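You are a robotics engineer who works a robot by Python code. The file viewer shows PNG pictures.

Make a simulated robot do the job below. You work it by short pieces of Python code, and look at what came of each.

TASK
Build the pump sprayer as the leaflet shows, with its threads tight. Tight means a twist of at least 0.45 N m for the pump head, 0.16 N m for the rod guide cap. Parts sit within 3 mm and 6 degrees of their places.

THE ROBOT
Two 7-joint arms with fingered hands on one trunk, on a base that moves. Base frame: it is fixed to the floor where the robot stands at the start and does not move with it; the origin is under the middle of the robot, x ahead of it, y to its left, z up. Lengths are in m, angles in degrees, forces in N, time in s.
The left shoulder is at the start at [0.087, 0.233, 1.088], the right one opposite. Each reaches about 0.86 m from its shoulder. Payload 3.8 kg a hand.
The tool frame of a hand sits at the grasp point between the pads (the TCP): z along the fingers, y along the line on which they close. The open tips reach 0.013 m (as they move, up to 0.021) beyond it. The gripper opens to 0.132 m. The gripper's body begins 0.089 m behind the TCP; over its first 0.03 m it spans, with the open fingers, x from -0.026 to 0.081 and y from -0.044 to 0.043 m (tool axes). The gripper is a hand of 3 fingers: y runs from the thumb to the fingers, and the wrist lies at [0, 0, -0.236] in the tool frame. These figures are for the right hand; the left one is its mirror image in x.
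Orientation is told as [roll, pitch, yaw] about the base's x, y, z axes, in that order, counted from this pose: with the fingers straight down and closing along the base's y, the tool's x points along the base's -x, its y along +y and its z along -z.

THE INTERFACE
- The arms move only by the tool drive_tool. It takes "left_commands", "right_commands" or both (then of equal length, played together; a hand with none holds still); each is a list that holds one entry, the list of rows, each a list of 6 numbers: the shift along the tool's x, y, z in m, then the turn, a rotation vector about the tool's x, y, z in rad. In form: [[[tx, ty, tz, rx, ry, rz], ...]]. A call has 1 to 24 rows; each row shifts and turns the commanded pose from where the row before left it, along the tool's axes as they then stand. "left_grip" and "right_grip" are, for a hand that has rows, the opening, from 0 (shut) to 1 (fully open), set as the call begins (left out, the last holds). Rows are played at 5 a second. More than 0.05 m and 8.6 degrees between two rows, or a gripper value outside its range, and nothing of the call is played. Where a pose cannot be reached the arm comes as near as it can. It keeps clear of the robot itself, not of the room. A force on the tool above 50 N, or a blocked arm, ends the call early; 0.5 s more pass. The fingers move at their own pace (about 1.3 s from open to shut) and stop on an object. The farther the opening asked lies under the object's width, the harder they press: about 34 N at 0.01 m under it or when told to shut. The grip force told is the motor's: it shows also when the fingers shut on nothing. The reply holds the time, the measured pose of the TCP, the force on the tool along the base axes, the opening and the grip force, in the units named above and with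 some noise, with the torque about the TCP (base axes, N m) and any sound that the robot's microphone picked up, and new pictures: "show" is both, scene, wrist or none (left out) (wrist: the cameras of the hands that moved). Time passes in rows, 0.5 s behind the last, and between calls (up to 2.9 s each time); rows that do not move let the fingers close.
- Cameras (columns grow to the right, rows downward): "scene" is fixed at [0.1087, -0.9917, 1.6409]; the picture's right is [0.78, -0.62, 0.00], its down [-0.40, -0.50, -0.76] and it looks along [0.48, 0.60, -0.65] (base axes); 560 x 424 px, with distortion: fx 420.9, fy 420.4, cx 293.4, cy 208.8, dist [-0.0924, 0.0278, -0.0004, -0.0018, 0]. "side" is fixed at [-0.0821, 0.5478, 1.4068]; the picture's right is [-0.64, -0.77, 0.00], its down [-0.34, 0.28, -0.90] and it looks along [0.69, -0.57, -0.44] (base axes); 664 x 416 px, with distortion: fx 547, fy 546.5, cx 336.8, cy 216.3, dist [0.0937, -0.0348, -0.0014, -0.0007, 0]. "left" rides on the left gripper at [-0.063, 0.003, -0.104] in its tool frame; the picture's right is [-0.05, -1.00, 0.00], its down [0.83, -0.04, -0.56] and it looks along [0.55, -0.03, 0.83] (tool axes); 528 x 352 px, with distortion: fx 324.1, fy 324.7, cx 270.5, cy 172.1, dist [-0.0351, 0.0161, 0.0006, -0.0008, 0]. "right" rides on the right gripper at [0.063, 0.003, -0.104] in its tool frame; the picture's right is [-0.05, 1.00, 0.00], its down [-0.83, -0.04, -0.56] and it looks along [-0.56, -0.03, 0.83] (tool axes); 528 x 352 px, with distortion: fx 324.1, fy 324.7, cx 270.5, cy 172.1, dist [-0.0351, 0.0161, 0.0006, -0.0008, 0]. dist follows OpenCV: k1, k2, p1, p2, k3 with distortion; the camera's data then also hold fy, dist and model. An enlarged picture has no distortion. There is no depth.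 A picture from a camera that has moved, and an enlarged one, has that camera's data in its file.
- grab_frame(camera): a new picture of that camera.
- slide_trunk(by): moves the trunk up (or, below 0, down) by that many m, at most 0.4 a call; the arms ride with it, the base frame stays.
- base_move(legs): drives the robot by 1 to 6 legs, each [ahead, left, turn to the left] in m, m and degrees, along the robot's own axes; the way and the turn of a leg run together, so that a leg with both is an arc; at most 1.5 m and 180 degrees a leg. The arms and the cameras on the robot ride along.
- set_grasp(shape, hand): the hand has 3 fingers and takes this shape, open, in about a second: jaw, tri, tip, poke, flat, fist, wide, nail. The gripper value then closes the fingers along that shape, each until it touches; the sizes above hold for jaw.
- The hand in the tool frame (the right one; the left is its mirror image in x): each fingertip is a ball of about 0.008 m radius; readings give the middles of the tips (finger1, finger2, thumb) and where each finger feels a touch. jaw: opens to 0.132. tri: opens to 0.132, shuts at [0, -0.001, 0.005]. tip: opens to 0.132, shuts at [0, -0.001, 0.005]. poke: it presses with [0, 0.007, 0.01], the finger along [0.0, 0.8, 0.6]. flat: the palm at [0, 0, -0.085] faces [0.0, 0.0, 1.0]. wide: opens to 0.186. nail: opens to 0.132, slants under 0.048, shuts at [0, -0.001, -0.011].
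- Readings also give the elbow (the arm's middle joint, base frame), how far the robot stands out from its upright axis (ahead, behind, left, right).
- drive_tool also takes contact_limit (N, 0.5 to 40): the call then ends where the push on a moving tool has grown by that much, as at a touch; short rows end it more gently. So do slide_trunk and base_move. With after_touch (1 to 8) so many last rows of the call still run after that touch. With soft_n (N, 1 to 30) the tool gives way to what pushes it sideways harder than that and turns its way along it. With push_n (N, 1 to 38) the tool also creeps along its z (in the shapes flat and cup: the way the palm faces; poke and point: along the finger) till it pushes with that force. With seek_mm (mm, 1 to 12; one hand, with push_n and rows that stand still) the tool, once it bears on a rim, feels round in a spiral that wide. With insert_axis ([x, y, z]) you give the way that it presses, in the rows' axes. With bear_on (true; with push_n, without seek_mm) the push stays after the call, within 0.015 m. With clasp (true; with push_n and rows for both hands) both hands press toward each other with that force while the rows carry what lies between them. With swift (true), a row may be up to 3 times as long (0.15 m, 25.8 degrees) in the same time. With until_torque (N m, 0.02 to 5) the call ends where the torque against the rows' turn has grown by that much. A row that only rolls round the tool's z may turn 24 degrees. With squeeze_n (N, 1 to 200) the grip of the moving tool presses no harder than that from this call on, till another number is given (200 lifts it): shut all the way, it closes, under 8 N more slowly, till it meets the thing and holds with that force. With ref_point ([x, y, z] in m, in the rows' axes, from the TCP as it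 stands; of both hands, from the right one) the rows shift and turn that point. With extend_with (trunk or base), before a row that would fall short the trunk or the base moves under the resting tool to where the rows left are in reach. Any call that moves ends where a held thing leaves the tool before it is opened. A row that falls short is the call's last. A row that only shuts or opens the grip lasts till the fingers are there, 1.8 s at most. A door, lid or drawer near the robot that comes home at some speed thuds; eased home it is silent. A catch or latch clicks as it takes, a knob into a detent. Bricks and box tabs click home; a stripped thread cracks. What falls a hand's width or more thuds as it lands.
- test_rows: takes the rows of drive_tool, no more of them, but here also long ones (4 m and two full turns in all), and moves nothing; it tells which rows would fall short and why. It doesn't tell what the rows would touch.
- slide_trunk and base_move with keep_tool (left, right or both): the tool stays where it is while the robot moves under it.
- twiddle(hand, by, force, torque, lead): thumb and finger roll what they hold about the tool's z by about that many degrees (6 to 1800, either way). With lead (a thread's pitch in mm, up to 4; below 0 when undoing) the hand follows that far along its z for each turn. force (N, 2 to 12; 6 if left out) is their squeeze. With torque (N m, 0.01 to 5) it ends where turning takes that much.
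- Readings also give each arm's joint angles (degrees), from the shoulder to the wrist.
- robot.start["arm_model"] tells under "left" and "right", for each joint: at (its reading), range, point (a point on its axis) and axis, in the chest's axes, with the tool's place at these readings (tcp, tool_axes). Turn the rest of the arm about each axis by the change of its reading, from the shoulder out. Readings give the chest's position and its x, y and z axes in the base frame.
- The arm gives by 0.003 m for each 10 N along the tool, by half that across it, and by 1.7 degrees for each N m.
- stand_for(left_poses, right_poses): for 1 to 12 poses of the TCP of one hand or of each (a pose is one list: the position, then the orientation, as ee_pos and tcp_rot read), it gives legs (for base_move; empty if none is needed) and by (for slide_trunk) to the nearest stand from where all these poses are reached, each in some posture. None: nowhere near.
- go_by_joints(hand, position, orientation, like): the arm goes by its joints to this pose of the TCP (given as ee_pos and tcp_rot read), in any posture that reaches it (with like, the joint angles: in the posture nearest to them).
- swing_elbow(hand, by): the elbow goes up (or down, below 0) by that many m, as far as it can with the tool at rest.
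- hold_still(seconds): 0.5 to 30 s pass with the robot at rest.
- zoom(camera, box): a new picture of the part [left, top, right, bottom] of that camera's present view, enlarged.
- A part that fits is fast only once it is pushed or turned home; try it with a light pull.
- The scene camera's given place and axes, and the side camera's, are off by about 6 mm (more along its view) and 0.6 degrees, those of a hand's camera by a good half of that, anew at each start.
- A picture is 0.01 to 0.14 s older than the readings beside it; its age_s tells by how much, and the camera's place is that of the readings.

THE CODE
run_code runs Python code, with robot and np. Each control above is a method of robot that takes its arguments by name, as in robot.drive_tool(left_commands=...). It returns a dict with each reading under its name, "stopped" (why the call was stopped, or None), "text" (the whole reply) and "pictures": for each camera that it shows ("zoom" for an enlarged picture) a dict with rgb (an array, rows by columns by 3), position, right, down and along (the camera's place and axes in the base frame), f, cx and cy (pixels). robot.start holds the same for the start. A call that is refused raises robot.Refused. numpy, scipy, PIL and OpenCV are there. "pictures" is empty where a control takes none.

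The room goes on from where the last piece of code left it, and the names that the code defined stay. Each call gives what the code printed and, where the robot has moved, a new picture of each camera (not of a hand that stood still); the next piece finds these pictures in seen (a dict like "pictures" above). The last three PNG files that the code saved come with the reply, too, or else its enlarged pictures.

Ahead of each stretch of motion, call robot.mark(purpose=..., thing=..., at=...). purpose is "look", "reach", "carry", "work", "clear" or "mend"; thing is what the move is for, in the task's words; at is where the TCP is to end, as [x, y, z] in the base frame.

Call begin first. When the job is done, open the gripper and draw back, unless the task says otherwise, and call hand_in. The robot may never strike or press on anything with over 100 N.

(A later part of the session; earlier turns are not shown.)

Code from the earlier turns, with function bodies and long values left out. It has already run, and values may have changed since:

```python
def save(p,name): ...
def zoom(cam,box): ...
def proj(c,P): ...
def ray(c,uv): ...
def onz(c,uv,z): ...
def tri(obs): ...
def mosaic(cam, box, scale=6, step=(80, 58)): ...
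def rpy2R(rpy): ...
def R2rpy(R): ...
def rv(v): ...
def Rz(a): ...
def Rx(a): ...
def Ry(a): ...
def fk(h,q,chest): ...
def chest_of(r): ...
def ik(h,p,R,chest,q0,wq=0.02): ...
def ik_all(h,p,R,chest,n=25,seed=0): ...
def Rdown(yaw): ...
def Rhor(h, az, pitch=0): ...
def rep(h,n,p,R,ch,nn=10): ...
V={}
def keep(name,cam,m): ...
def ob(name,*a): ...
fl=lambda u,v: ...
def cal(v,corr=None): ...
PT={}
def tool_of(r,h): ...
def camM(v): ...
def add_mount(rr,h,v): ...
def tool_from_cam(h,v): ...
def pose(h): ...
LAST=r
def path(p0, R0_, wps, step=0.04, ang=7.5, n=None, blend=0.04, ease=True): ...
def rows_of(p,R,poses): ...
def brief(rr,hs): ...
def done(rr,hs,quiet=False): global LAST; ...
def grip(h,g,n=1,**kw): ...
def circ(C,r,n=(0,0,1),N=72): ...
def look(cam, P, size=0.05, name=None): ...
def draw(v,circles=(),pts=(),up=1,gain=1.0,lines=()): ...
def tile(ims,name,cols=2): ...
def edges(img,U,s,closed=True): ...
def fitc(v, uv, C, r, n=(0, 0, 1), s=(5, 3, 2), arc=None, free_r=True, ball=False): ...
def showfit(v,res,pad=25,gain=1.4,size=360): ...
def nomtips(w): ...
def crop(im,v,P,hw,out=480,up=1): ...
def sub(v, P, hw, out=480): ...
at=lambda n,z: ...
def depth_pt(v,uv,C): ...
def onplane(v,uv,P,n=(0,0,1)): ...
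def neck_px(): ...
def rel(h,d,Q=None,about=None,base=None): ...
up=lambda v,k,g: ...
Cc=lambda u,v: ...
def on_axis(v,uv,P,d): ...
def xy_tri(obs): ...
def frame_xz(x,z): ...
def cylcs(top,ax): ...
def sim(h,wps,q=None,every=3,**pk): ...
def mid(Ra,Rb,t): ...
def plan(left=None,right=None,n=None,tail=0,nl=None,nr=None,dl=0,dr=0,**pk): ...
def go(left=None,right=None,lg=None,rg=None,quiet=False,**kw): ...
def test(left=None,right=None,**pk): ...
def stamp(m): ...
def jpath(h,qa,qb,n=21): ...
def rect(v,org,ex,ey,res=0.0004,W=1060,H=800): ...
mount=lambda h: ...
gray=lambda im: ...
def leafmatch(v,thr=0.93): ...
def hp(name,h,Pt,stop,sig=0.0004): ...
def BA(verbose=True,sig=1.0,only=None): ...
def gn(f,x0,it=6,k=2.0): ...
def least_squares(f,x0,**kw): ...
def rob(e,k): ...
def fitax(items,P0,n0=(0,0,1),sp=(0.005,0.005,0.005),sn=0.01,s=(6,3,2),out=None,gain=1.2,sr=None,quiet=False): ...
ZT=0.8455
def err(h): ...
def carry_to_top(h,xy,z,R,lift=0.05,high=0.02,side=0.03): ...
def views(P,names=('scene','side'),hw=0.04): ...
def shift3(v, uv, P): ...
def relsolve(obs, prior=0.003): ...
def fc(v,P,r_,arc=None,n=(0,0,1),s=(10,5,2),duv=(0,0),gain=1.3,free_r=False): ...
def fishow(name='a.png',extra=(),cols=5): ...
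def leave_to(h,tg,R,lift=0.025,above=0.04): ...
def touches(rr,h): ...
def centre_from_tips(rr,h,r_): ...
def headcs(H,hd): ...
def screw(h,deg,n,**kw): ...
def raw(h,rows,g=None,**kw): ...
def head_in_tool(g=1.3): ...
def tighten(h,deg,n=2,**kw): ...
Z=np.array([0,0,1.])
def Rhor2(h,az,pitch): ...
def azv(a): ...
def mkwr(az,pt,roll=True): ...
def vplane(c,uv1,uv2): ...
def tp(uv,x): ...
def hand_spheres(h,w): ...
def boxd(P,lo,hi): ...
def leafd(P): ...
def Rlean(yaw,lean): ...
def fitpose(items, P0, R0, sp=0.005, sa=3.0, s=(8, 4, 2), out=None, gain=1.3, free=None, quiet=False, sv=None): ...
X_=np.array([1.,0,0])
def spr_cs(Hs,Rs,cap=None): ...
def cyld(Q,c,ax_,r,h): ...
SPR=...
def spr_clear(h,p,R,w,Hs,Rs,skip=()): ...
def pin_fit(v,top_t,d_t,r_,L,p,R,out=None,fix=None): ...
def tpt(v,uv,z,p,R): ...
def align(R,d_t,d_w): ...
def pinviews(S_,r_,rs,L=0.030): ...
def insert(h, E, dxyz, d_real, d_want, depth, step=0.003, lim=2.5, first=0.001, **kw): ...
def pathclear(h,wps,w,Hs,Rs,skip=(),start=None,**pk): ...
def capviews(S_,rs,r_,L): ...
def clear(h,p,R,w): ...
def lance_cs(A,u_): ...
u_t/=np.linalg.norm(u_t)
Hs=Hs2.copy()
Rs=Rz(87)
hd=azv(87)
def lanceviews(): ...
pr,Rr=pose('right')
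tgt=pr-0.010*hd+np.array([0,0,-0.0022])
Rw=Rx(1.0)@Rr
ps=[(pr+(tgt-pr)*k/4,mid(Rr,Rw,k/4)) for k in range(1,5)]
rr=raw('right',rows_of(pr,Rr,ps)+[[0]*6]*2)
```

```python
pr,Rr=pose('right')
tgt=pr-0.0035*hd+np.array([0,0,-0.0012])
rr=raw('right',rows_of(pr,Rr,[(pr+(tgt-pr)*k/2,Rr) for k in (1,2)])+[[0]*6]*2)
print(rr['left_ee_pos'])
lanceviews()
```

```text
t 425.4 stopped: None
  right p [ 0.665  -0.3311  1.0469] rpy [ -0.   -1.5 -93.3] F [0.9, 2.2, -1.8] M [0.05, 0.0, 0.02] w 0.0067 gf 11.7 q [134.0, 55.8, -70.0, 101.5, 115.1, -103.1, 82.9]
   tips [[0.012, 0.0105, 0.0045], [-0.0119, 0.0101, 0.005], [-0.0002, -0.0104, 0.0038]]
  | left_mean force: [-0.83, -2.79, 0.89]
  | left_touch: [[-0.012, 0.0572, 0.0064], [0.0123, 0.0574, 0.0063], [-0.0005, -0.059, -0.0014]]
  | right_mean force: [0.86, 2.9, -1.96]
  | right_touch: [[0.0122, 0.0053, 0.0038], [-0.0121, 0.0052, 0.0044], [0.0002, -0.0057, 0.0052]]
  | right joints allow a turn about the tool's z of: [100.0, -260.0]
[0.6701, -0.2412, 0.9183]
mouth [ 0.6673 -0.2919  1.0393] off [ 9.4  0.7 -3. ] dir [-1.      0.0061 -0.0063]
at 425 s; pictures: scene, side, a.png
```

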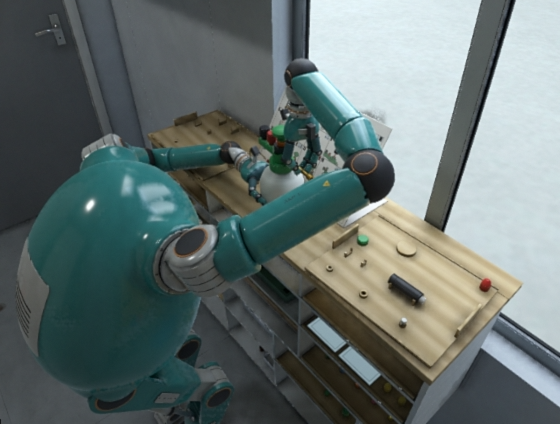

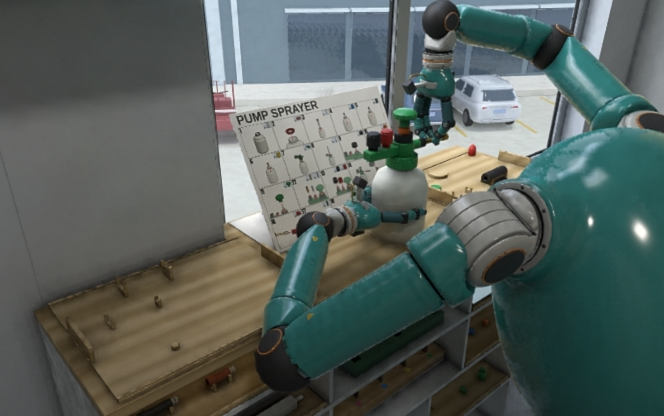

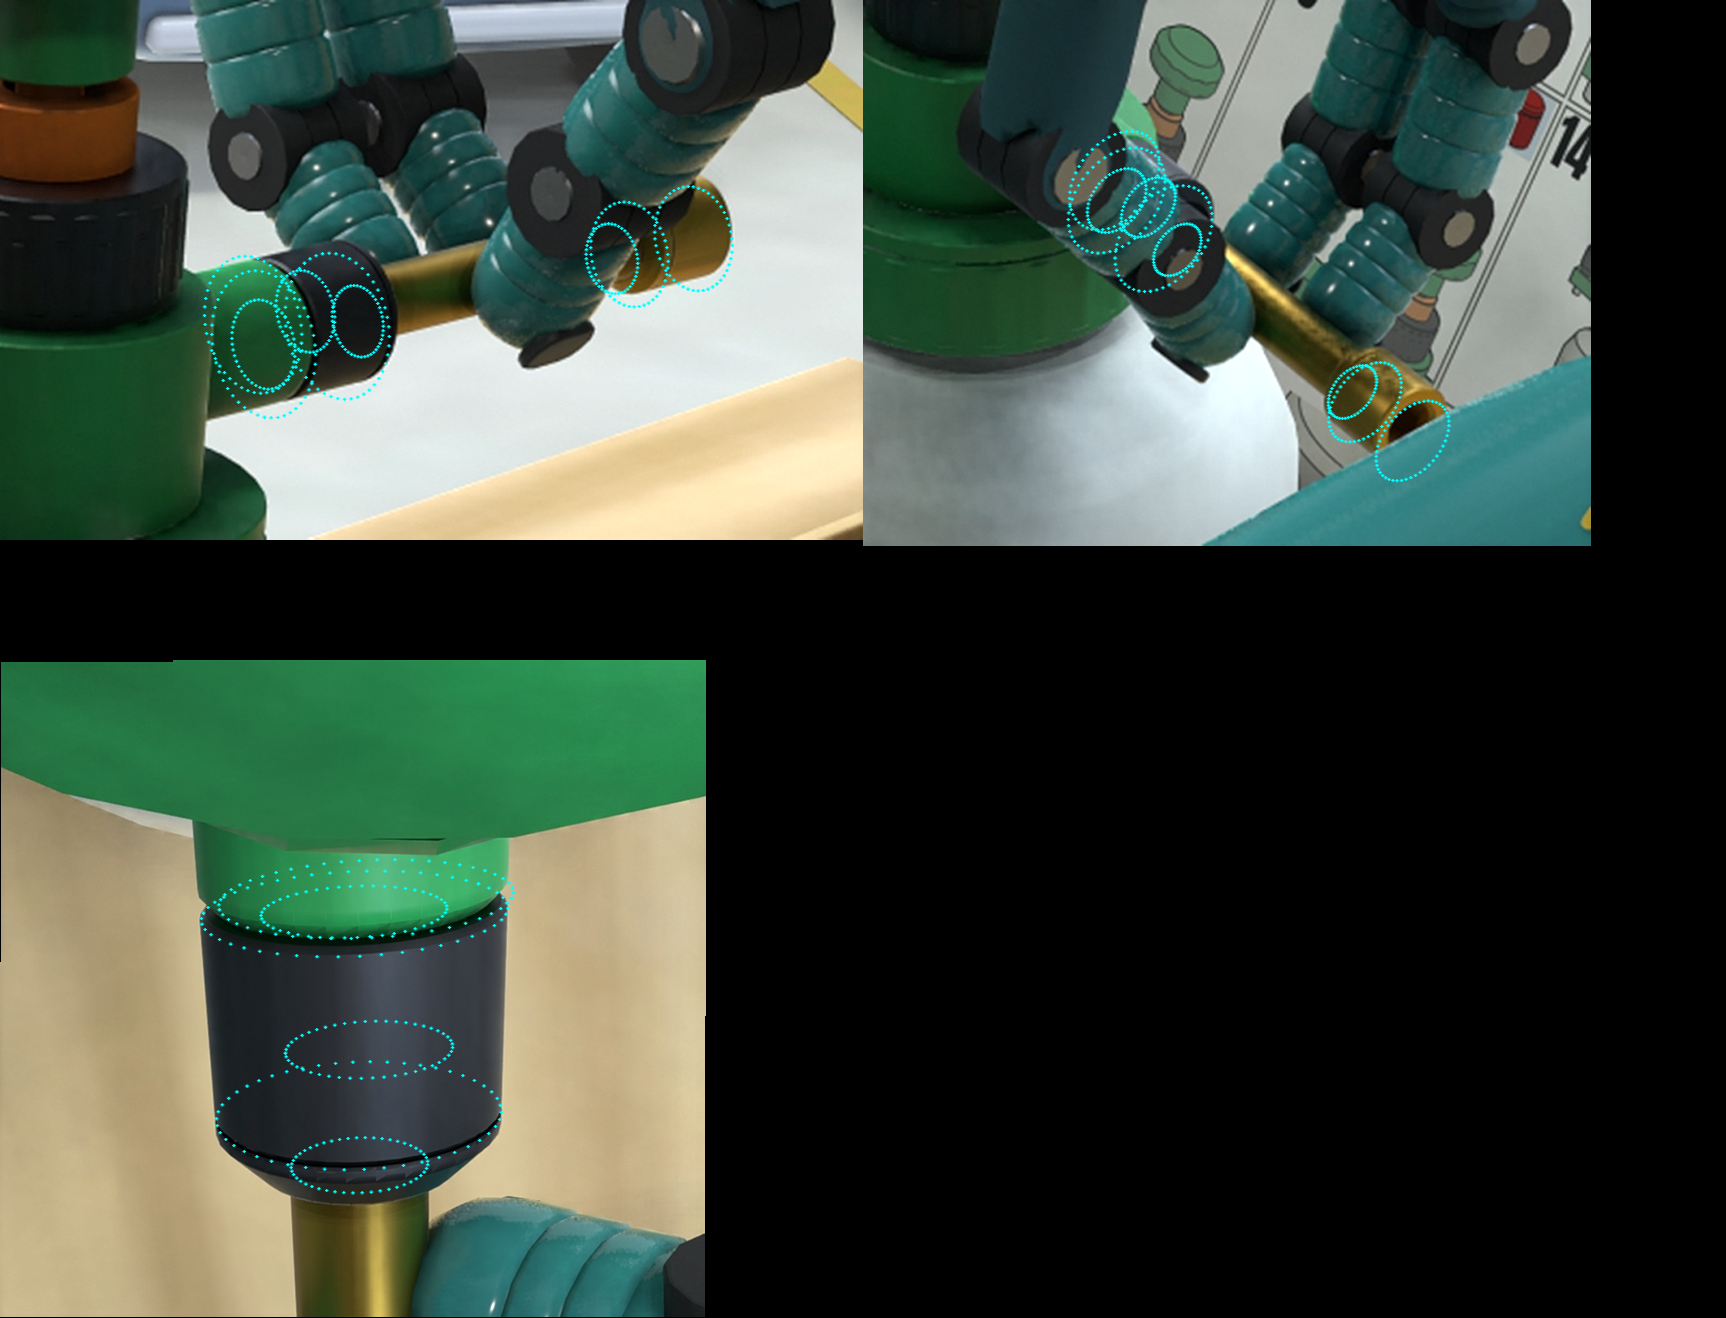

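```python
print(list(V.keys()))
a=look('scene',PT['insert']-np.array([0,0,0.008]),0.03,'scI')
b=look('scene',PT['nozzle']-np.array([0,0,0.015]),0.04,'scN')
c=look('side',PT['nozzle']-np.array([0,0,0.015]),0.05,'sdN')
keep('RL','right',mosaic('right',[400,20,528,150],5))
keep('RL2','right',mosaic('right',[250,200,380,330],5))
tile([draw('scI',gain=1.2),draw('scN',gain=1.2),draw('sdN',gain=1.2),draw('RL',gain=1.3),draw('RL2',gain=1.2)],'a.png',3)
```

```text
['mL', 'mT', 'mS2', 'mS', 'mT2', 'mR', 'mR2', 'R0', 'side0', 'L1', 'R1', 'sc1', 'side1', 'L2', 'sc2', 'L3', 'L3b', 'L4', 'sd4', 'L4m', 'sd4m', 'L5', 'sd5', 'cylS', 'cylC', 'L6', 'sd6', 'L7', 'sd8', 'R2', 'L8', 'R3', 'sc3', 'sd9', 'R4', 'R5', 'L9', 'sd10', 'sc4', 'L9b', 'L10', 'R6', 'sc5', 'sd11', 'L11', 'L12', 'L13', 'L14', 'R7', 'R8', 'sd12', 'R9', 'L15', 'sdK', 'scK', 'sd13', 'sc6', 'R10', 'L16', 'sd14', 'sc7', 'L17', 'sd15', 'sc8', 'sc9', 'L18', 'sd16', 'sd17', 'sc10', 'L19', 'sc11', 'L20', 'sc12', 'sc13', 'sd18', 'sdO', 'scO', 'L21', 'sdO2', 'sc14', 'L22', 'L23', 'sc15', 'sd19', 'sd20', 'R11', 'sd21', 'sc16', 'L24', 'scP', 'R12', 'sdP', 'R13', 'sdA', 'scA', 'RA', 'scT', 'R14', 'R15', 'sdB', 'scL', 'sdL', 'sdS', 'scS']
at 425 s; pictures: a.png
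```

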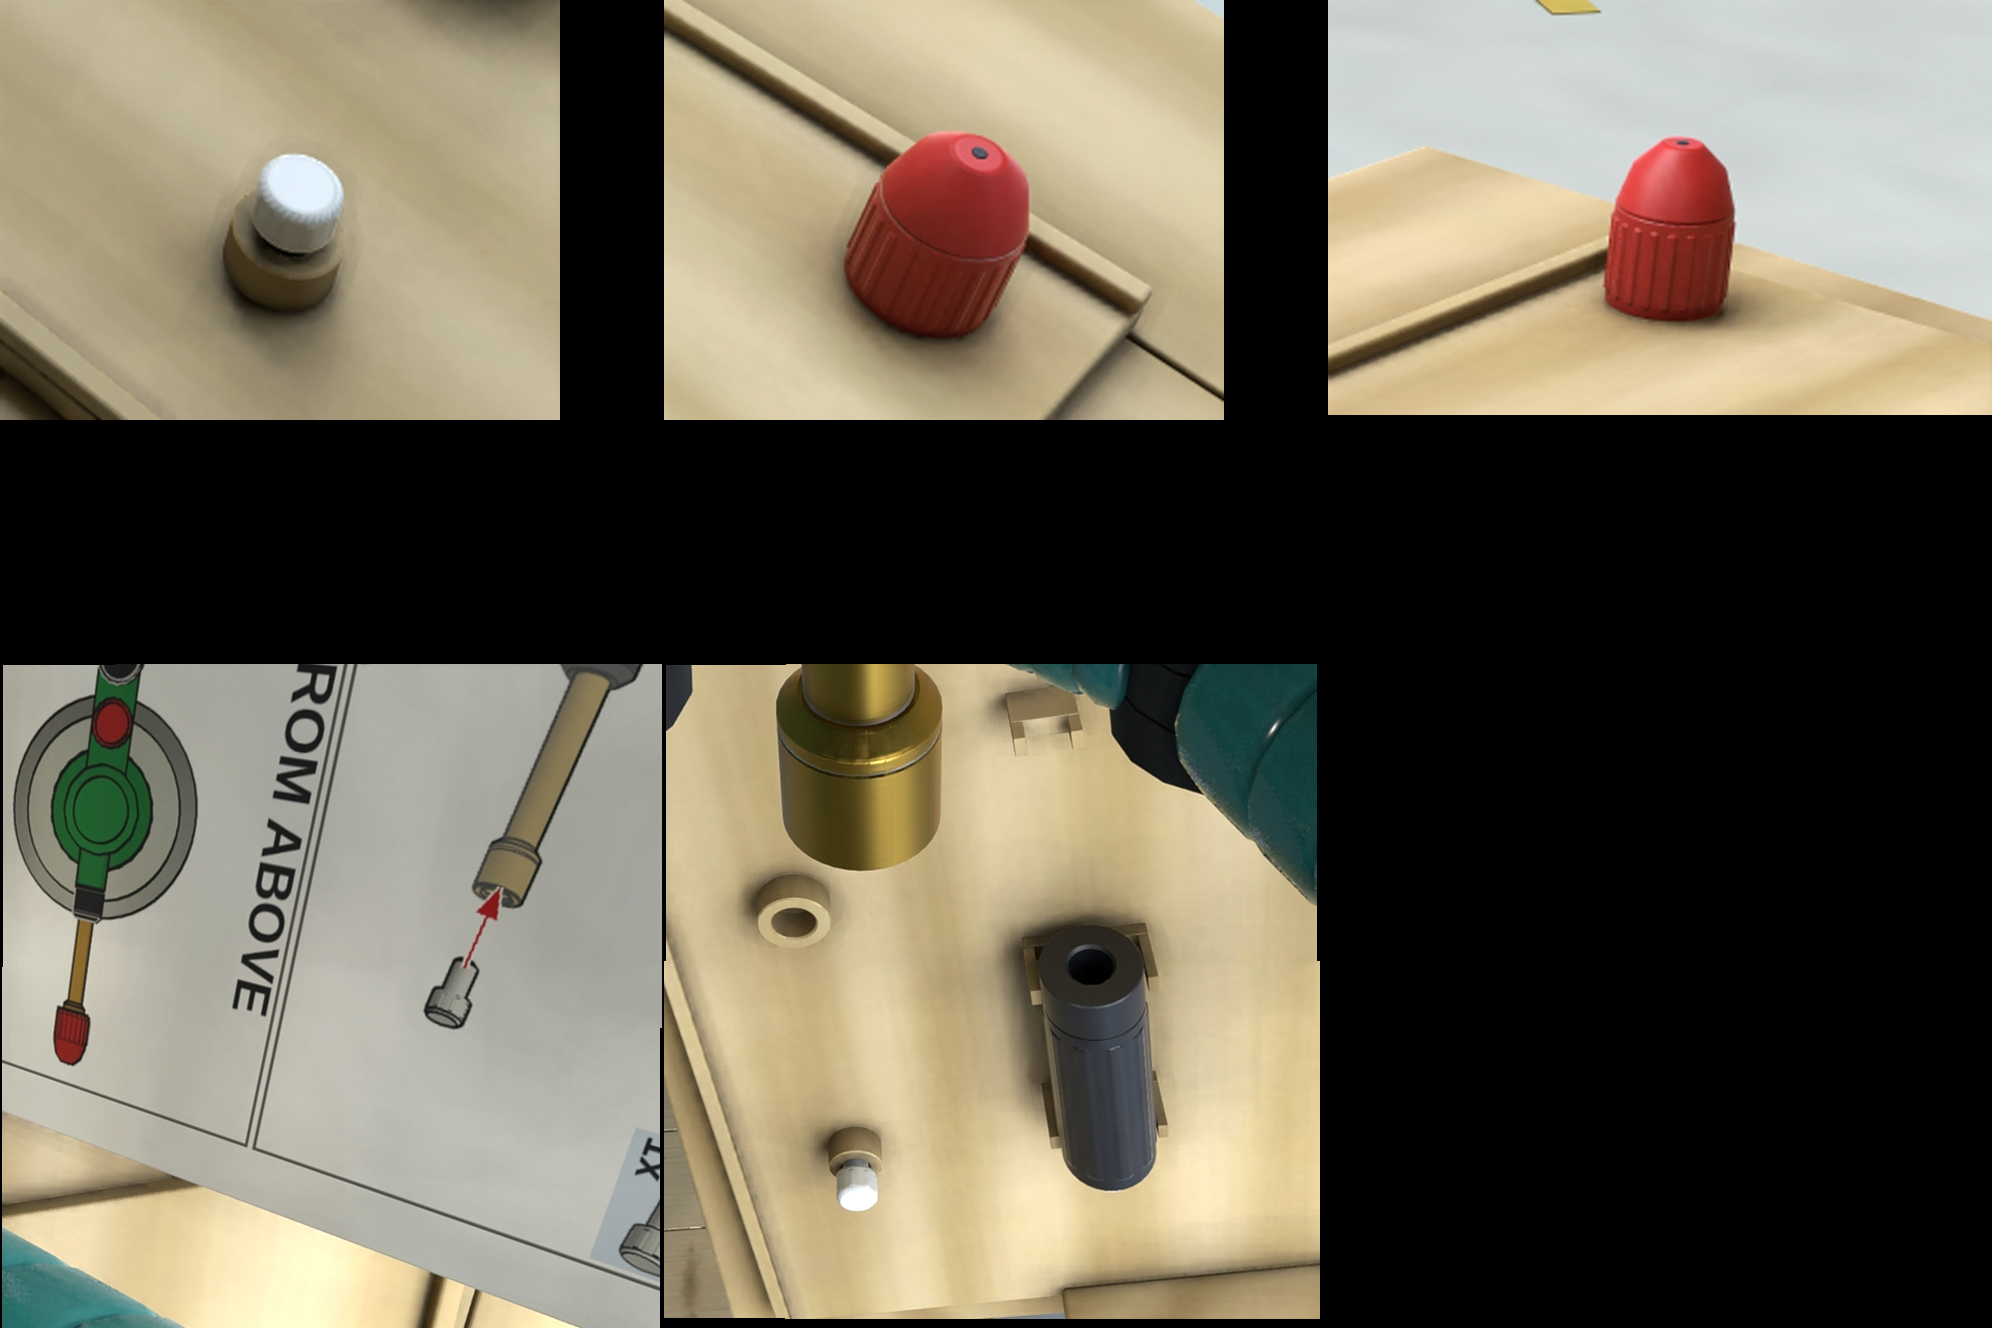

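```python
P,e=tri([(cal('scI'),(301,182)),(cal('RL2'),(857-665,1198-665))]);print(P,e)
def ins_cs(T,d=-Z,rh=0.006,hh=0.009,rs=0.004,L=0.020):
    return [(T,rh-0.0012,d),(T+0.0012*d,rh,d),(T+hh*d,rh,d),(T+hh*d,rs,d),(T+L*d,rs,d)]
ims=[]
for v in ['scI','RL2','R15','R14','R13','R12','R11']:
    try:
        c=cal(v);uv=proj(c,P)[0];H,W=V[v]['rgb'].shape[:2]
        if 0<uv[0]<W and 0<uv[1]<H:
            s=sub(v,P-[0,0,0.008],0.018);ims.append(draw(s,ins_cs(P)+[(np.r_[P[:2],ZT],0.0075,Z),(np.r_[P[:2],0.8545],0.0075,Z)],gain=1.1));print(v)
    except Exception as ex: print(v,ex)
tile(ims,'a.png',3)
```

```text
[ 0.644  -0.7201  0.8655] [0.0005 0.0005]
scI
RL2
R11
at 425 s; pictures: a.png
```

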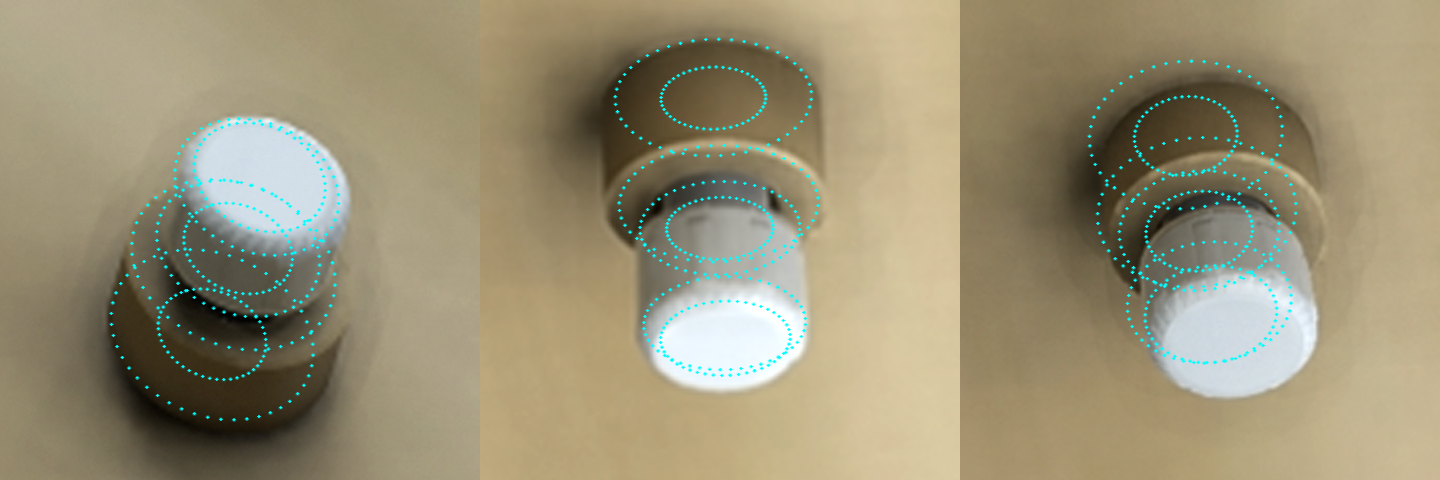

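```python
print([ (j['range']) for j in robot.start['arm_model']['right']['joints']] if 'joints' in robot.start['arm_model']['right'] else robot.start['arm_model']['right'])
Pi=np.array([0.6445,-0.7208,0.8663])
al=np.radians(24.6);dp_t=np.array([np.sin(al),np.cos(al),0]);e_t=np.array([np.cos(al),-np.sin(al),0])
def frame_from(a_t,d_t,a_w,d_w):
    d_w=d_w-a_w*(a_w@d_w);d_w/=np.linalg.norm(d_w);d_t=d_t-a_t*(a_t@d_t);d_t=d_t/np.linalg.norm(d_t)
    return np.stack([a_w,d_w,np.cross(a_w,d_w)],1)@np.stack([a_t,d_t,np.cross(a_t,d_t)],1).T
TIP=Hs+Rs@np.array([-0.1285,0,-0.0248]);print(TIP)
SPR['lance']=([-0.086,0,-0.0248],X_,0.005,0.042);SPR['lcol']=([-0.052,0,-0.0248],X_,0.0102,0.009);SPR['lend']=([-0.1215,0,-0.0248],X_,0.0075,0.007)
c_t=np.array([0.0062,0.0015,0.005])
q0=np.array(LAST['right_joint angles']);ch=chest_of(LAST)
for th in (0,15,25):
    a_t=np.cos(np.radians(th))*Z+np.sin(np.radians(th))*e_t
    for azp in (25,0,-30):
        Rp=frame_from(a_t,dp_t,-Z,azv(azp));pp=Pi-0.0037*Z-Rp@c_t
        q=q0.copy()
        for p,R in path(*pose('right'),[(pp+[0,0,0.08],Rp),(pp,Rp)]): q,e=ik('right',p,R,ch,q,wq=0.3)
        print('th',th,'azp',azp,'rpy',R2rpy(Rp).round(0),q.round(0),round(e,1))
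        for roll in (0,25):
            Ri=rv(np.radians(roll)*hd)@frame_from(a_t,dp_t,hd,azv(-3));pi=TIP-0.02*hd-Ri@c_t
            q2=q.copy();em=0
            for p,R in path(pp,Rp,[(pp+[0,0,0.05],Rp),(pi-0.05*hd,Ri),(pi,Ri)]): q2,e=ik('right',p,R,ch,q2,wq=0.3);em=max(em,e)
            print('     roll',roll,'x',Ri[:,0].round(2),'z',Ri[:,2].round(2),q2.round(0),round(em,1),'elbow',fk('right',q2,ch)[2][3].round(2))
```

```text
{'at': [0.32, 132.37, 62.44, 92.4, 131.4, -110.75, -47.67], 'range': [[-66.0, 170.0], [-23.0, 147.0], [-147.0, 147.0], [2.0, 144.0], [-164.0, 164.0], [-115.0, 115.0], [-172.0, 172.0]], 'point': [[0.02, -0.1739, 0.0], [0.0201, -0.2429, 0.0], [0.0199, -0.3144, 0.0652], [0.0329, -0.4634, 0.2367], [0.077, -0.4246, 0.3173], [0.1696, -0.2974, 0.4445], [0.1944, -0.2974, 0.3955]], 'axis': [[0.0, -0.9553, 0.2955], [-1.0, -0.0017, -0.0054], [-0.0024, -0.7388, 0.674], [-0.8889, 0.3103, 0.337], [0.4578, 0.6287, 0.6286], [0.6004, -0.7401, 0.3029], [0.451, 0.0006, -0.8925]], 'slides': [False, False, False, False, False, False, False], 'tcp': [0.2762, -0.2973, 0.2336], 'tool_axes': [[-0.8925, 0.0013, -0.451], [0.0009, 1.0, 0.0011], [0.451, 0.0006, -0.8925]]}
[ 0.6636 -0.3747  1.0422]
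th 0 azp 25 rpy [  0.   0. -90.] [103. 112. -84. 110. 103. -78.  20.] 0.0
     roll 0 x [ 0.42 -0.02  0.91] z [0.05 1.   0.  ] [ 169.  131. -145.  134.  163.  -40.   34.] 90.5 elbow [ 0.3  -0.81  1.08]
     roll 25 x [ 0.76 -0.04  0.65] z [0.05 1.   0.  ] [ 39.  78.  -6. 118. 160. -48.  64.] 0.2 elbow [ 0.4  -0.8   0.99]
th 0 azp 0 rpy [   0.    0. -115.] [105. 112. -85. 111. 103. -77.  46.] 0.0
     roll 0 x [ 0.42 -0.02  0.91] z [0.05 1.   0.  ] [ 169.  131. -145.  134.  163.  -40.   34.] 90.5 elbow [ 0.3  -0.81  1.08]
     roll 25 x [ 0.76 -0.04  0.65] z [0.05 1.   0.  ] [ 169.  131. -145.  135.  163.  -41.   59.] 89.3 elbow [ 0.3  -0.81  1.07]
th 0 azp -30 rpy [   0.    0. -145.] [107. 112. -87. 111. 103. -78.  76.] 0.0
     roll 0 x [ 0.42 -0.02  0.91] z [0.05 1.   0.  ] [ 169.  131. -145.  134.  163.  -40.   34.] 90.5 elbow [ 0.3  -0.81  1.08]
     roll 25 x [ 0.76 -0.04  0.65] z [0.05 1.   0.  ] [ 169.  131. -145.  135.  163.  -41.   59.] 89.3 elbow [ 0.3  -0.81  1.07]
th 15 azp 25 rpy [  6. -14. -90.] [106. 112. -85. 122.  86. -79.  36.] 0.0
     roll 0 x [0.43 0.21 0.88] z [ 0.05  0.96 -0.26] [ 169.  115. -141.  128.  163.  -42.   39.] 51.4 elbow [ 0.35 -0.81  1.15]
     roll 25 x [0.76 0.2  0.62] z [-0.06  0.97 -0.23] [ 57.  87. -20. 113. 159. -57.  70.] 0.1 elbow [ 0.43 -0.8   1.05]
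th 15 azp 0 rpy [   6.  -14. -115.] [107. 108. -86. 118.  88. -86.  60.] 0.0
     roll 0 x [0.43 0.21 0.88] z [ 0.05  0.96 -0.26] [ 169.  115. -141.  128.  163.  -42.   39.] 51.4 elbow [ 0.35 -0.81  1.15]
     roll 25 x [0.76 0.2  0.62] z [-0.06  0.97 -0.23] [ 57.  87. -20. 113. 159. -57.  70.] 0.2 elbow [ 0.43 -0.8   1.05]
th 15 azp -30 rpy [   6.  -14. -145.] [109. 104. -88. 112.  94. -91.  87.] 0.0
     roll 0 x [0.43 0.21 0.88] z [ 0.05  0.96 -0.26] [ 169.  115. -141.  128.  163.  -42.   39.] 51.4 elbow [ 0.35 -0.81  1.15]
     roll 25 x [0.76 0.2  0.62] z [-0.06  0.97 -0.23] [ 57.  87. -19. 113. 158. -57.  70.] 0.2 elbow [ 0.43 -0.8   1.05]
th 25 azp 25 rpy [ 11. -23. -92.] [106. 111. -87. 129.  74. -83.  46.] 0.0
     roll 0 x [0.44 0.36 0.82] z [ 0.05  0.91 -0.42] [ 85. 101. -49. 119. 160. -49.  47.] 4.3 elbow [ 0.41 -0.8   1.14]
     roll 25 x [0.74 0.35 0.57] z [-0.13  0.91 -0.38] [ 83.  93. -46. 110. 161. -62.  69.] 0.0 elbow [ 0.44 -0.79  1.11]
th 25 azp 0 rpy [  11.  -23. -117.] [109. 103. -88. 122.  80. -93.  69.] 0.0
     roll 0 x [0.44 0.36 0.82] z [ 0.05  0.91 -0.42] [ 85. 101. -50. 120. 160. -49.  47.] 3.7 elbow [ 0.41 -0.8   1.14]
     roll 25 x [0.74 0.35 0.57] z [-0.13  0.91 -0.38] [ 84.  93. -47. 111. 161. -62.  69.] 0.1 elbow [ 0.44 -0.79  1.11]
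th 25 azp -30 rpy [  11.  -23. -147.] [111.  97. -90. 111.  90. -99.  92.] 0.0
     roll 0 x [0.44 0.36 0.82] z [ 0.05  0.91 -0.42] [ 85. 101. -50. 120. 160. -49.  47.] 2.8 elbow [ 0.41 -0.8   1.14]
     roll 25 x [0.74 0.35 0.57] z [-0.13  0.91 -0.38] [ 83.  93. -46. 110. 161. -62.  69.] 0.1 elbow [ 0.44 -0.79  1.11]
at 425 s; pictures: none, as the robot has not moved
```

```python
th=32
a_t=np.cos(np.radians(th))*Z+np.sin(np.radians(th))*e_t
Rp=frame_from(a_t,dp_t,-Z,azv(8));pp=Pi-0.0037*Z-Rp@c_t
Ri=rv(np.radians(15)*hd)@frame_from(a_t,dp_t,hd,azv(-3));pi=TIP-0.02*hd-Ri@c_t
print(R2rpy(Rp),pp,Ri[:,0],Ri[:,2],pi)
pr,Rr=pose('right')
W=[(pr+[0,-0.012,0.03],Rr),(pr+[-0.005,-0.12,0.02],mid(Rr,Rp,0.3)),(pp+[0,0.01,0.045],Rp)]
sim('right',W+[(pp,Rp),(pp+[0,0,0.05],Rp),(pi-0.05*hd,Ri),(pi,Ri)])
pathclear('right',W,0.035,Hs,Rs)
pathclear('right',[(pp,Rp)],0.035,Hs,Rs,start=W[-1])
pathclear('right',[(pp+[0,0,0.05],Rp),(pi-0.05*hd,Ri),(pi+0.015*hd,Ri)],0.012,Hs,Rs,start=(pp,Rp))
t=test(right=W+[(pp,Rp),(pp+[0,0,0.05],Rp),(pi-0.05*hd,Ri),(pi+0.015*hd,Ri)])
```

```text
[  14.5807  -28.8044 -110.3633] [ 0.6408 -0.7229  0.8695] [0.6261 0.4497 0.6371] [-0.0926  0.8541 -0.5119] [ 0.658  -0.4013  1.0417]
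0 [ 0.665 -0.34   1.065] [ 135.   57.  -69.  100.  116. -105.   82.] elbow [ 0.58 -0.61  1.22] wrist [ 0.67 -0.33  1.3 ] err 0.0
3 [ 0.66  -0.447  1.063] [ 135.   70.  -71.  109.  114. -112.   79.] elbow [ 0.55 -0.67  1.22] wrist [ 0.65 -0.41  1.3 ] err 0.0
6 [ 0.653 -0.549  1.01 ] [ 128.   84.  -74.  120.  104. -111.   75.] elbow [ 0.5  -0.73  1.19] wrist [ 0.64 -0.47  1.23] err 0.0
9 [ 0.645 -0.649  0.952] [ 120.   97.  -80.  127.   89. -107.   69.] elbow [ 0.44 -0.78  1.17] wrist [ 0.63 -0.54  1.16] err 0.0
12 [ 0.641 -0.72   0.892] [111. 103. -87. 128.  74. -98.  66.] elbow [ 0.41 -0.79  1.16] wrist [ 0.62 -0.6   1.09] err 0.0
15 [ 0.643 -0.689  0.935] [ 117.  104.  -82.  122.   90. -100.   62.] elbow [ 0.4  -0.79  1.17] wrist [ 0.64 -0.61  1.16] err 0.0
18 [ 0.646 -0.625  0.964] [120. 103. -79. 114. 111. -96.  62.] elbow [ 0.41 -0.79  1.17] wrist [ 0.66 -0.63  1.2 ] err 0.0
21 [ 0.65  -0.561  0.992] [119. 102. -78. 108. 130. -89.  62.] elbow [ 0.41 -0.79  1.17] wrist [ 0.67 -0.65  1.21] err 0.0
24 [ 0.653 -0.497  1.021] [116. 102. -78. 107. 148. -77.  60.] elbow [ 0.41 -0.79  1.17] wrist [ 0.68 -0.66  1.19] err 0.0
27 [ 0.657 -0.419  1.042] [114.  99. -79. 112. 160. -62.  59.] elbow [ 0.43 -0.79  1.16] wrist [ 0.68 -0.62  1.16] err 0.0
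28 [ 0.658 -0.401  1.042] [114.  97. -79. 113. 159. -59.  61.] elbow [ 0.44 -0.78  1.16] wrist [ 0.68 -0.6   1.16] err 0.0
right {'knob': 19, 'spig': 19, 'lance': 11, 'lcol': 12, 'lend': 15}
right {'tray': 6}
right {'lance': 2, 'lend': 0, 'tray': 14}
29 rows; every row is in reach
right fingertips at the last pose, as now bent (base frame): [[0.674, -0.382, 1.041], [0.659, -0.393, 1.026], [0.65, -0.383, 1.046]]
at 425 s; pictures: scene, side
```

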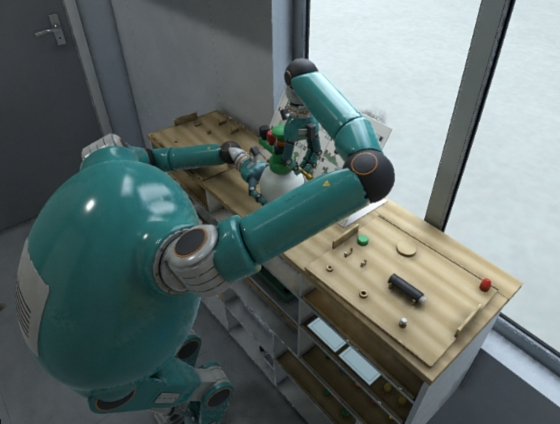

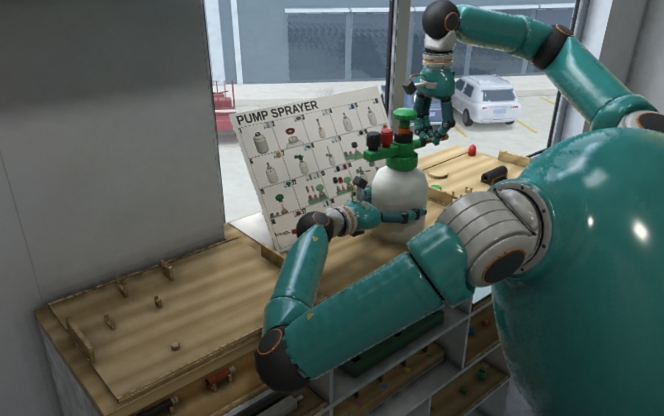

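```python
print(pose('right')[0], LAST['time'])
robot.mark(purpose='reach',thing='nozzle insert',at=list(W[-1][0]))
rr=go(right=W,rg=0.26,dr=2)
pr,Rr=pose('right')
keep('R16','right',mosaic('right',[200,130,340,280],5))
look('scene',Pi,0.045,'scI2')
tile([draw('R16',ins_cs(Pi,rh=0.0063,hh=0.008),gain=1.1),draw('scI2',ins_cs(Pi,rh=0.0063,hh=0.008),gain=1.2)],'a.png')
```

```text
[ 0.665  -0.3311  1.0469] 425.4
t 429.9 stopped: None
  right p [ 0.6413 -0.7156  0.9156] rpy [  14.3  -29.  -110.1] F [-0.4, 0.3, -0.4] M [-0.04, 0.0, -0.02] w 0.0343 gf 0.2 q [124.4, 103.4, -96.7, 127.3, 77.3, -100.4, 64.5]
   tips [[0.0121, 0.0248, 0.0037], [-0.0122, 0.0253, 0.0044], [-0.0004, -0.0256, 0.0036]]
  | left_touch: [[-0.0125, 0.0587, 0.0053], [0.0113, 0.058, 0.0057], [-0.0006, -0.0589, -0.0022]]
  | right joints allow a turn about the tool's z of: [100.0, -230.0]
at 430 s; pictures: scene, right, side, a.png
```

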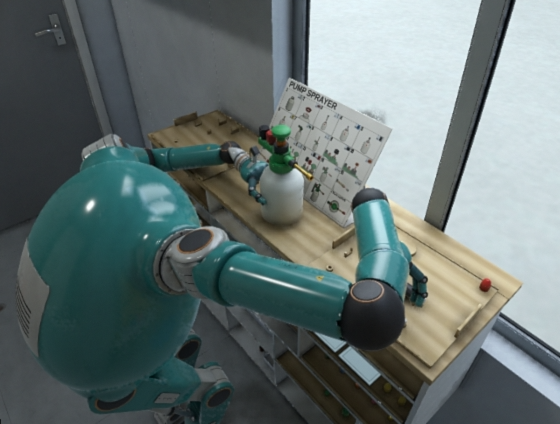

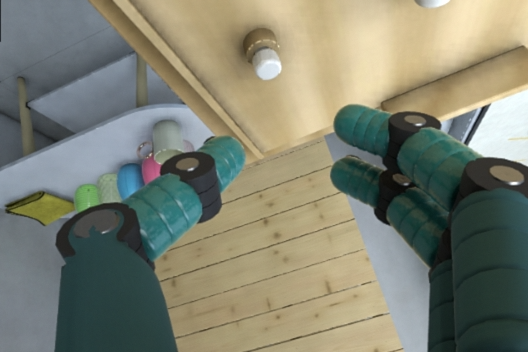

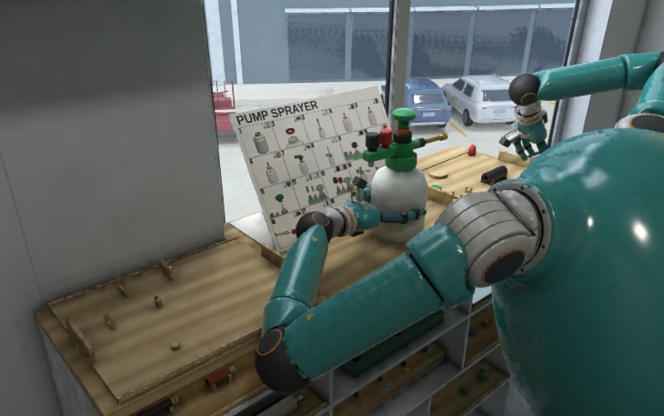

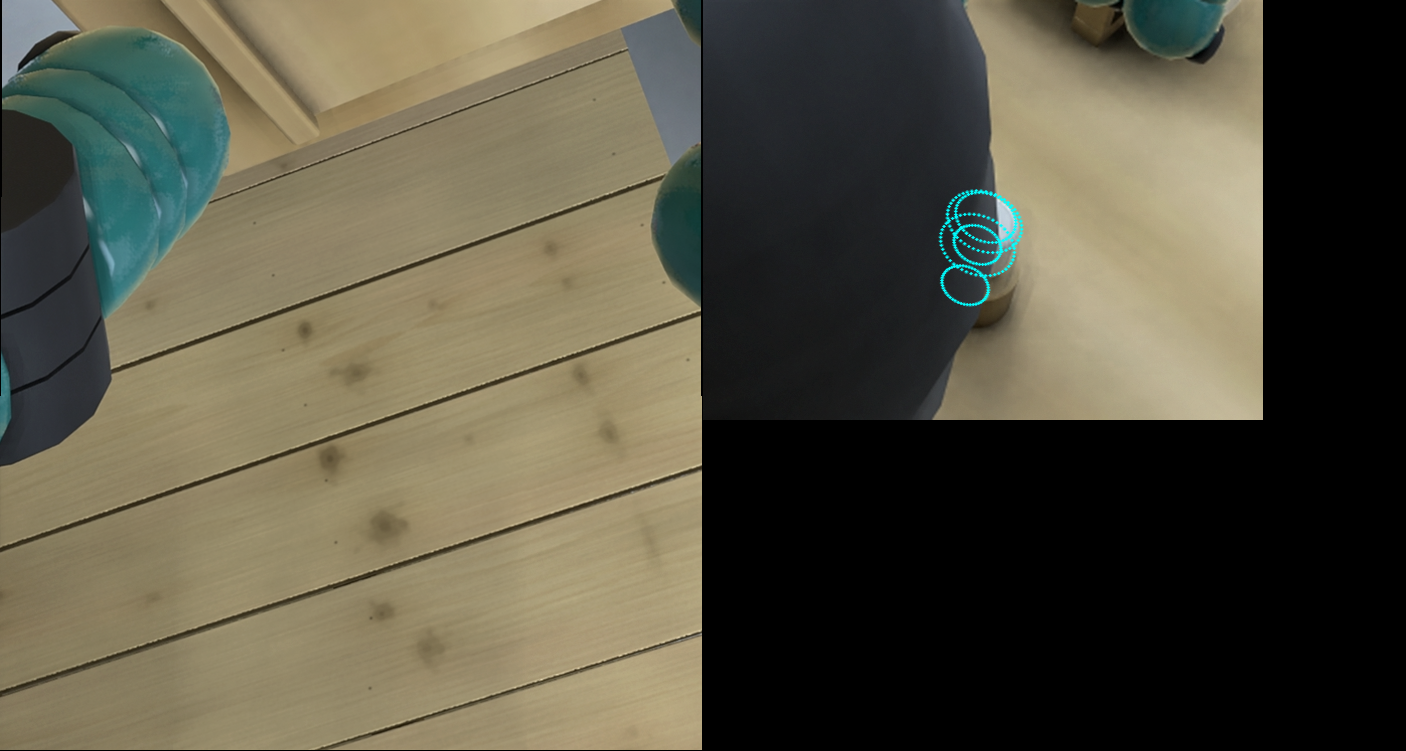

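```python
keep('R16','right',mosaic('right',[220,15,310,95],6))
look('scene',TIP+0.04*hd,0.075,'scT2');look('side',TIP+0.04*hd,0.085,'sdT2')
MO=Hs+Rs@np.array([-0.044,0,-0.0248])
cs=lance_cs(MO,-hd)+spr_cs(Hs,Rs)[:3]
tile([draw('R16',ins_cs(Pi,rh=0.0063,hh=0.008)+[(np.r_[Pi[:2],ZT],0.0085,Z),(np.r_[Pi[:2],0.855],0.0085,Z)],gain=1.0,up=1.3),draw('scT2',cs,gain=1.3,up=1.5),draw('sdT2',cs,gain=1.3,up=1.4)],'a.png')
```

```text
at 430 s; pictures: a.png
```

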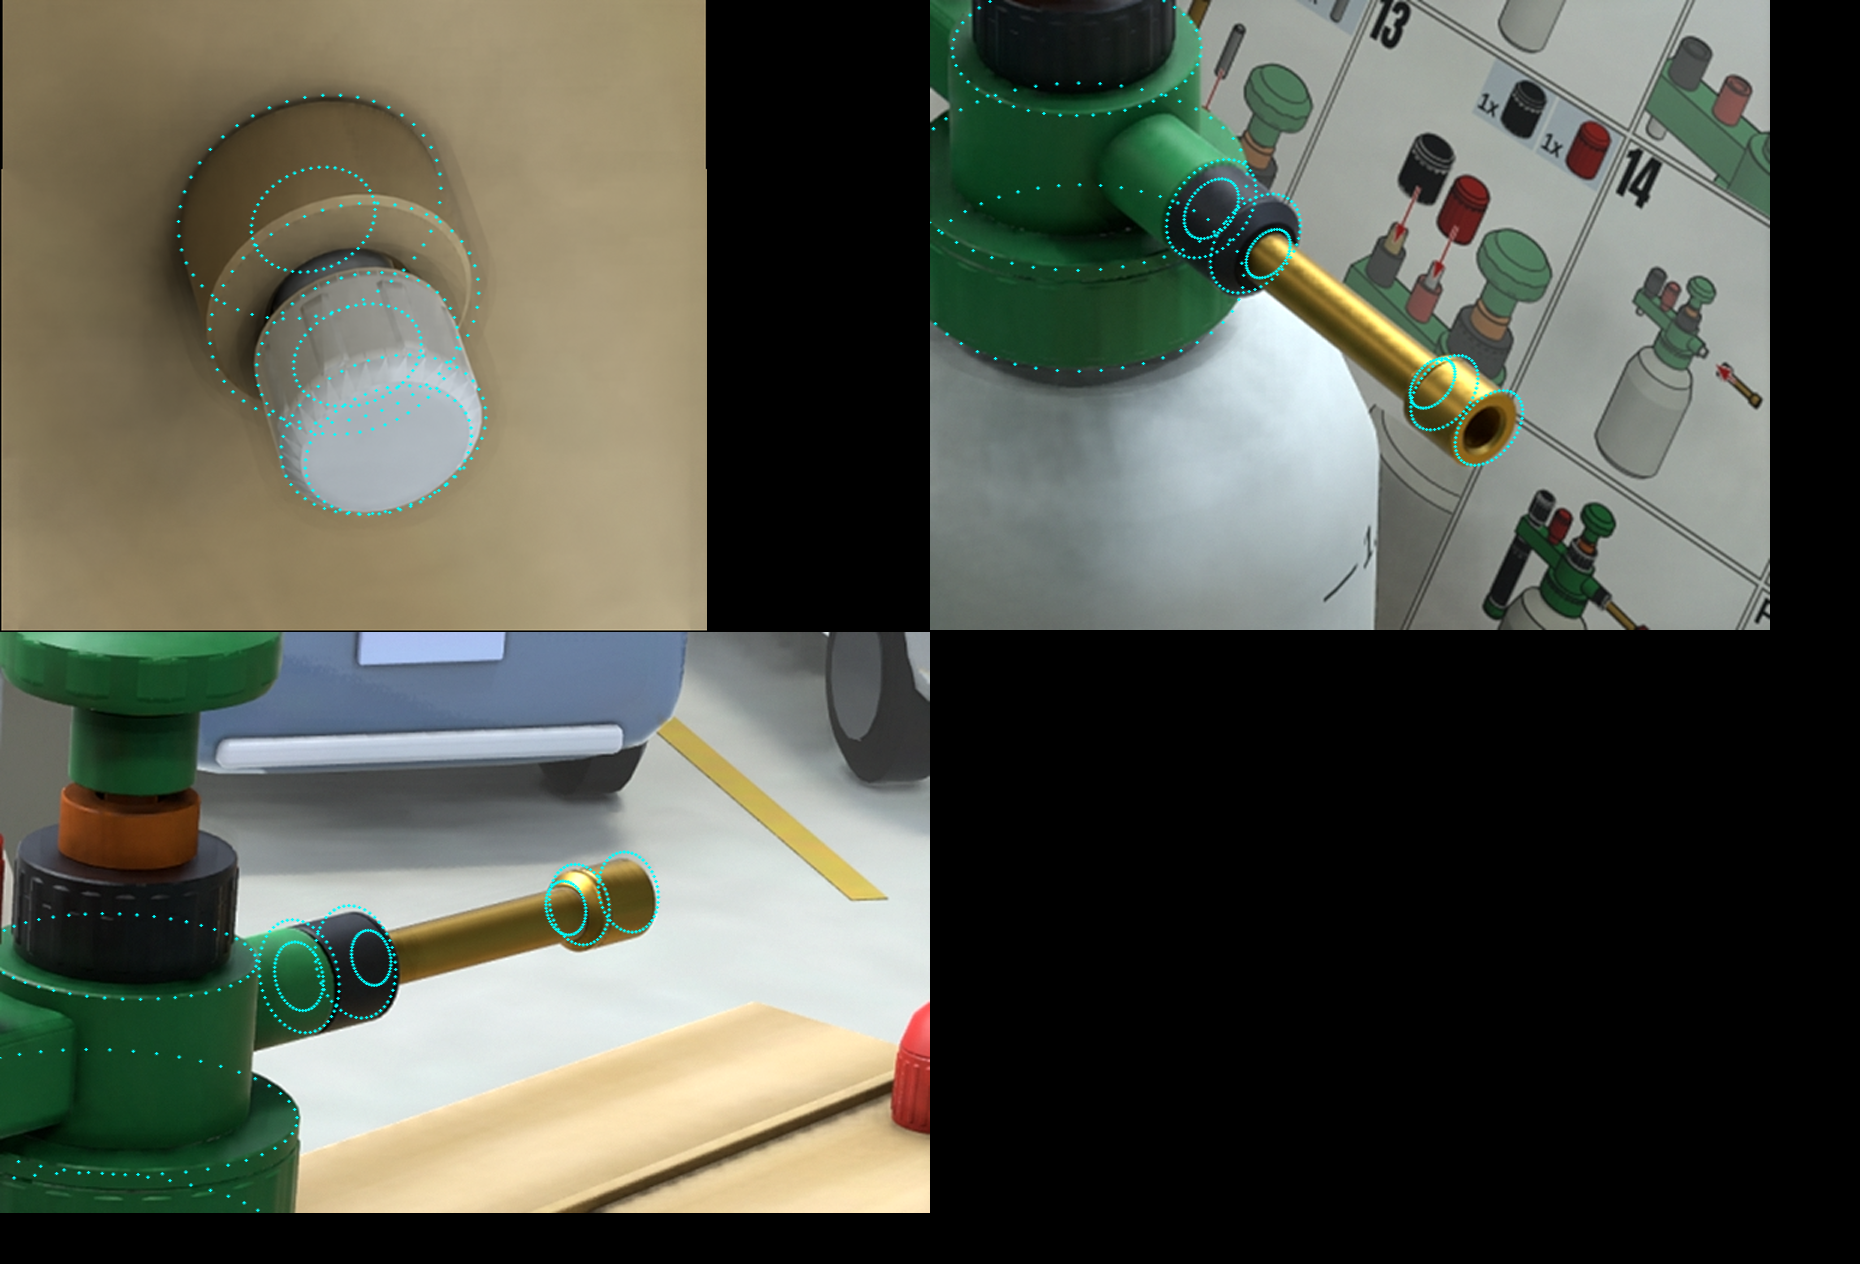

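```python
robot.mark(purpose='reach',thing='nozzle insert',at=list(pp))
rr=go(right=[(pp+[0,0.001,0.014],Rp),(pp,Rp)],rg=0.19,n=5,tail=1,blend=0.01)
pr,Rr=pose('right')
def tipcs(rr,h,view):
    p,R=pose(h);c=cal(view);o=[]
    for t in rr[h+'_fingertips']:
        P=p+R@np.array(t);n=P-c['position'];o.append((P,0.008,n/np.linalg.norm(n)))
    return o
keep('R17','right',mosaic('right',[215,85,345,205],6))
print(Rr.T@(Pi-0.0037*Z-pr))
tile([draw('R17',ins_cs(Pi,rh=0.0063,hh=0.008)+tipcs(rr,'right','R17'),pts=[pr+Rr@c_t],gain=1.0,up=1.3)],'a.png')
```

```text
t 431.3 stopped: None
  right p [ 0.6395 -0.7243  0.8695] rpy [  14.8  -29.1 -110.5] F [0.1, -0.4, 0.1] M [0.02, 0.04, -0.01] w 0.0245 gf 0.0 q [118.1, 102.7, -99.3, 127.8, 71.6, -94.3, 67.6]
   tips [[0.0116, 0.0208, 0.0053], [-0.0118, 0.0206, 0.0045], [0.0005, -0.0217, 0.0032]]
  | left_touch: [[-0.0127, 0.0591, 0.0054], [0.0121, 0.0585, 0.0064], [0.0, -0.0593, -0.0014]]
  | right joints allow a turn about the tool's z of: [100.0, -240.0]
[0.0078 0.0025 0.0044]
at 431 s; pictures: scene, right, side, a.png
```

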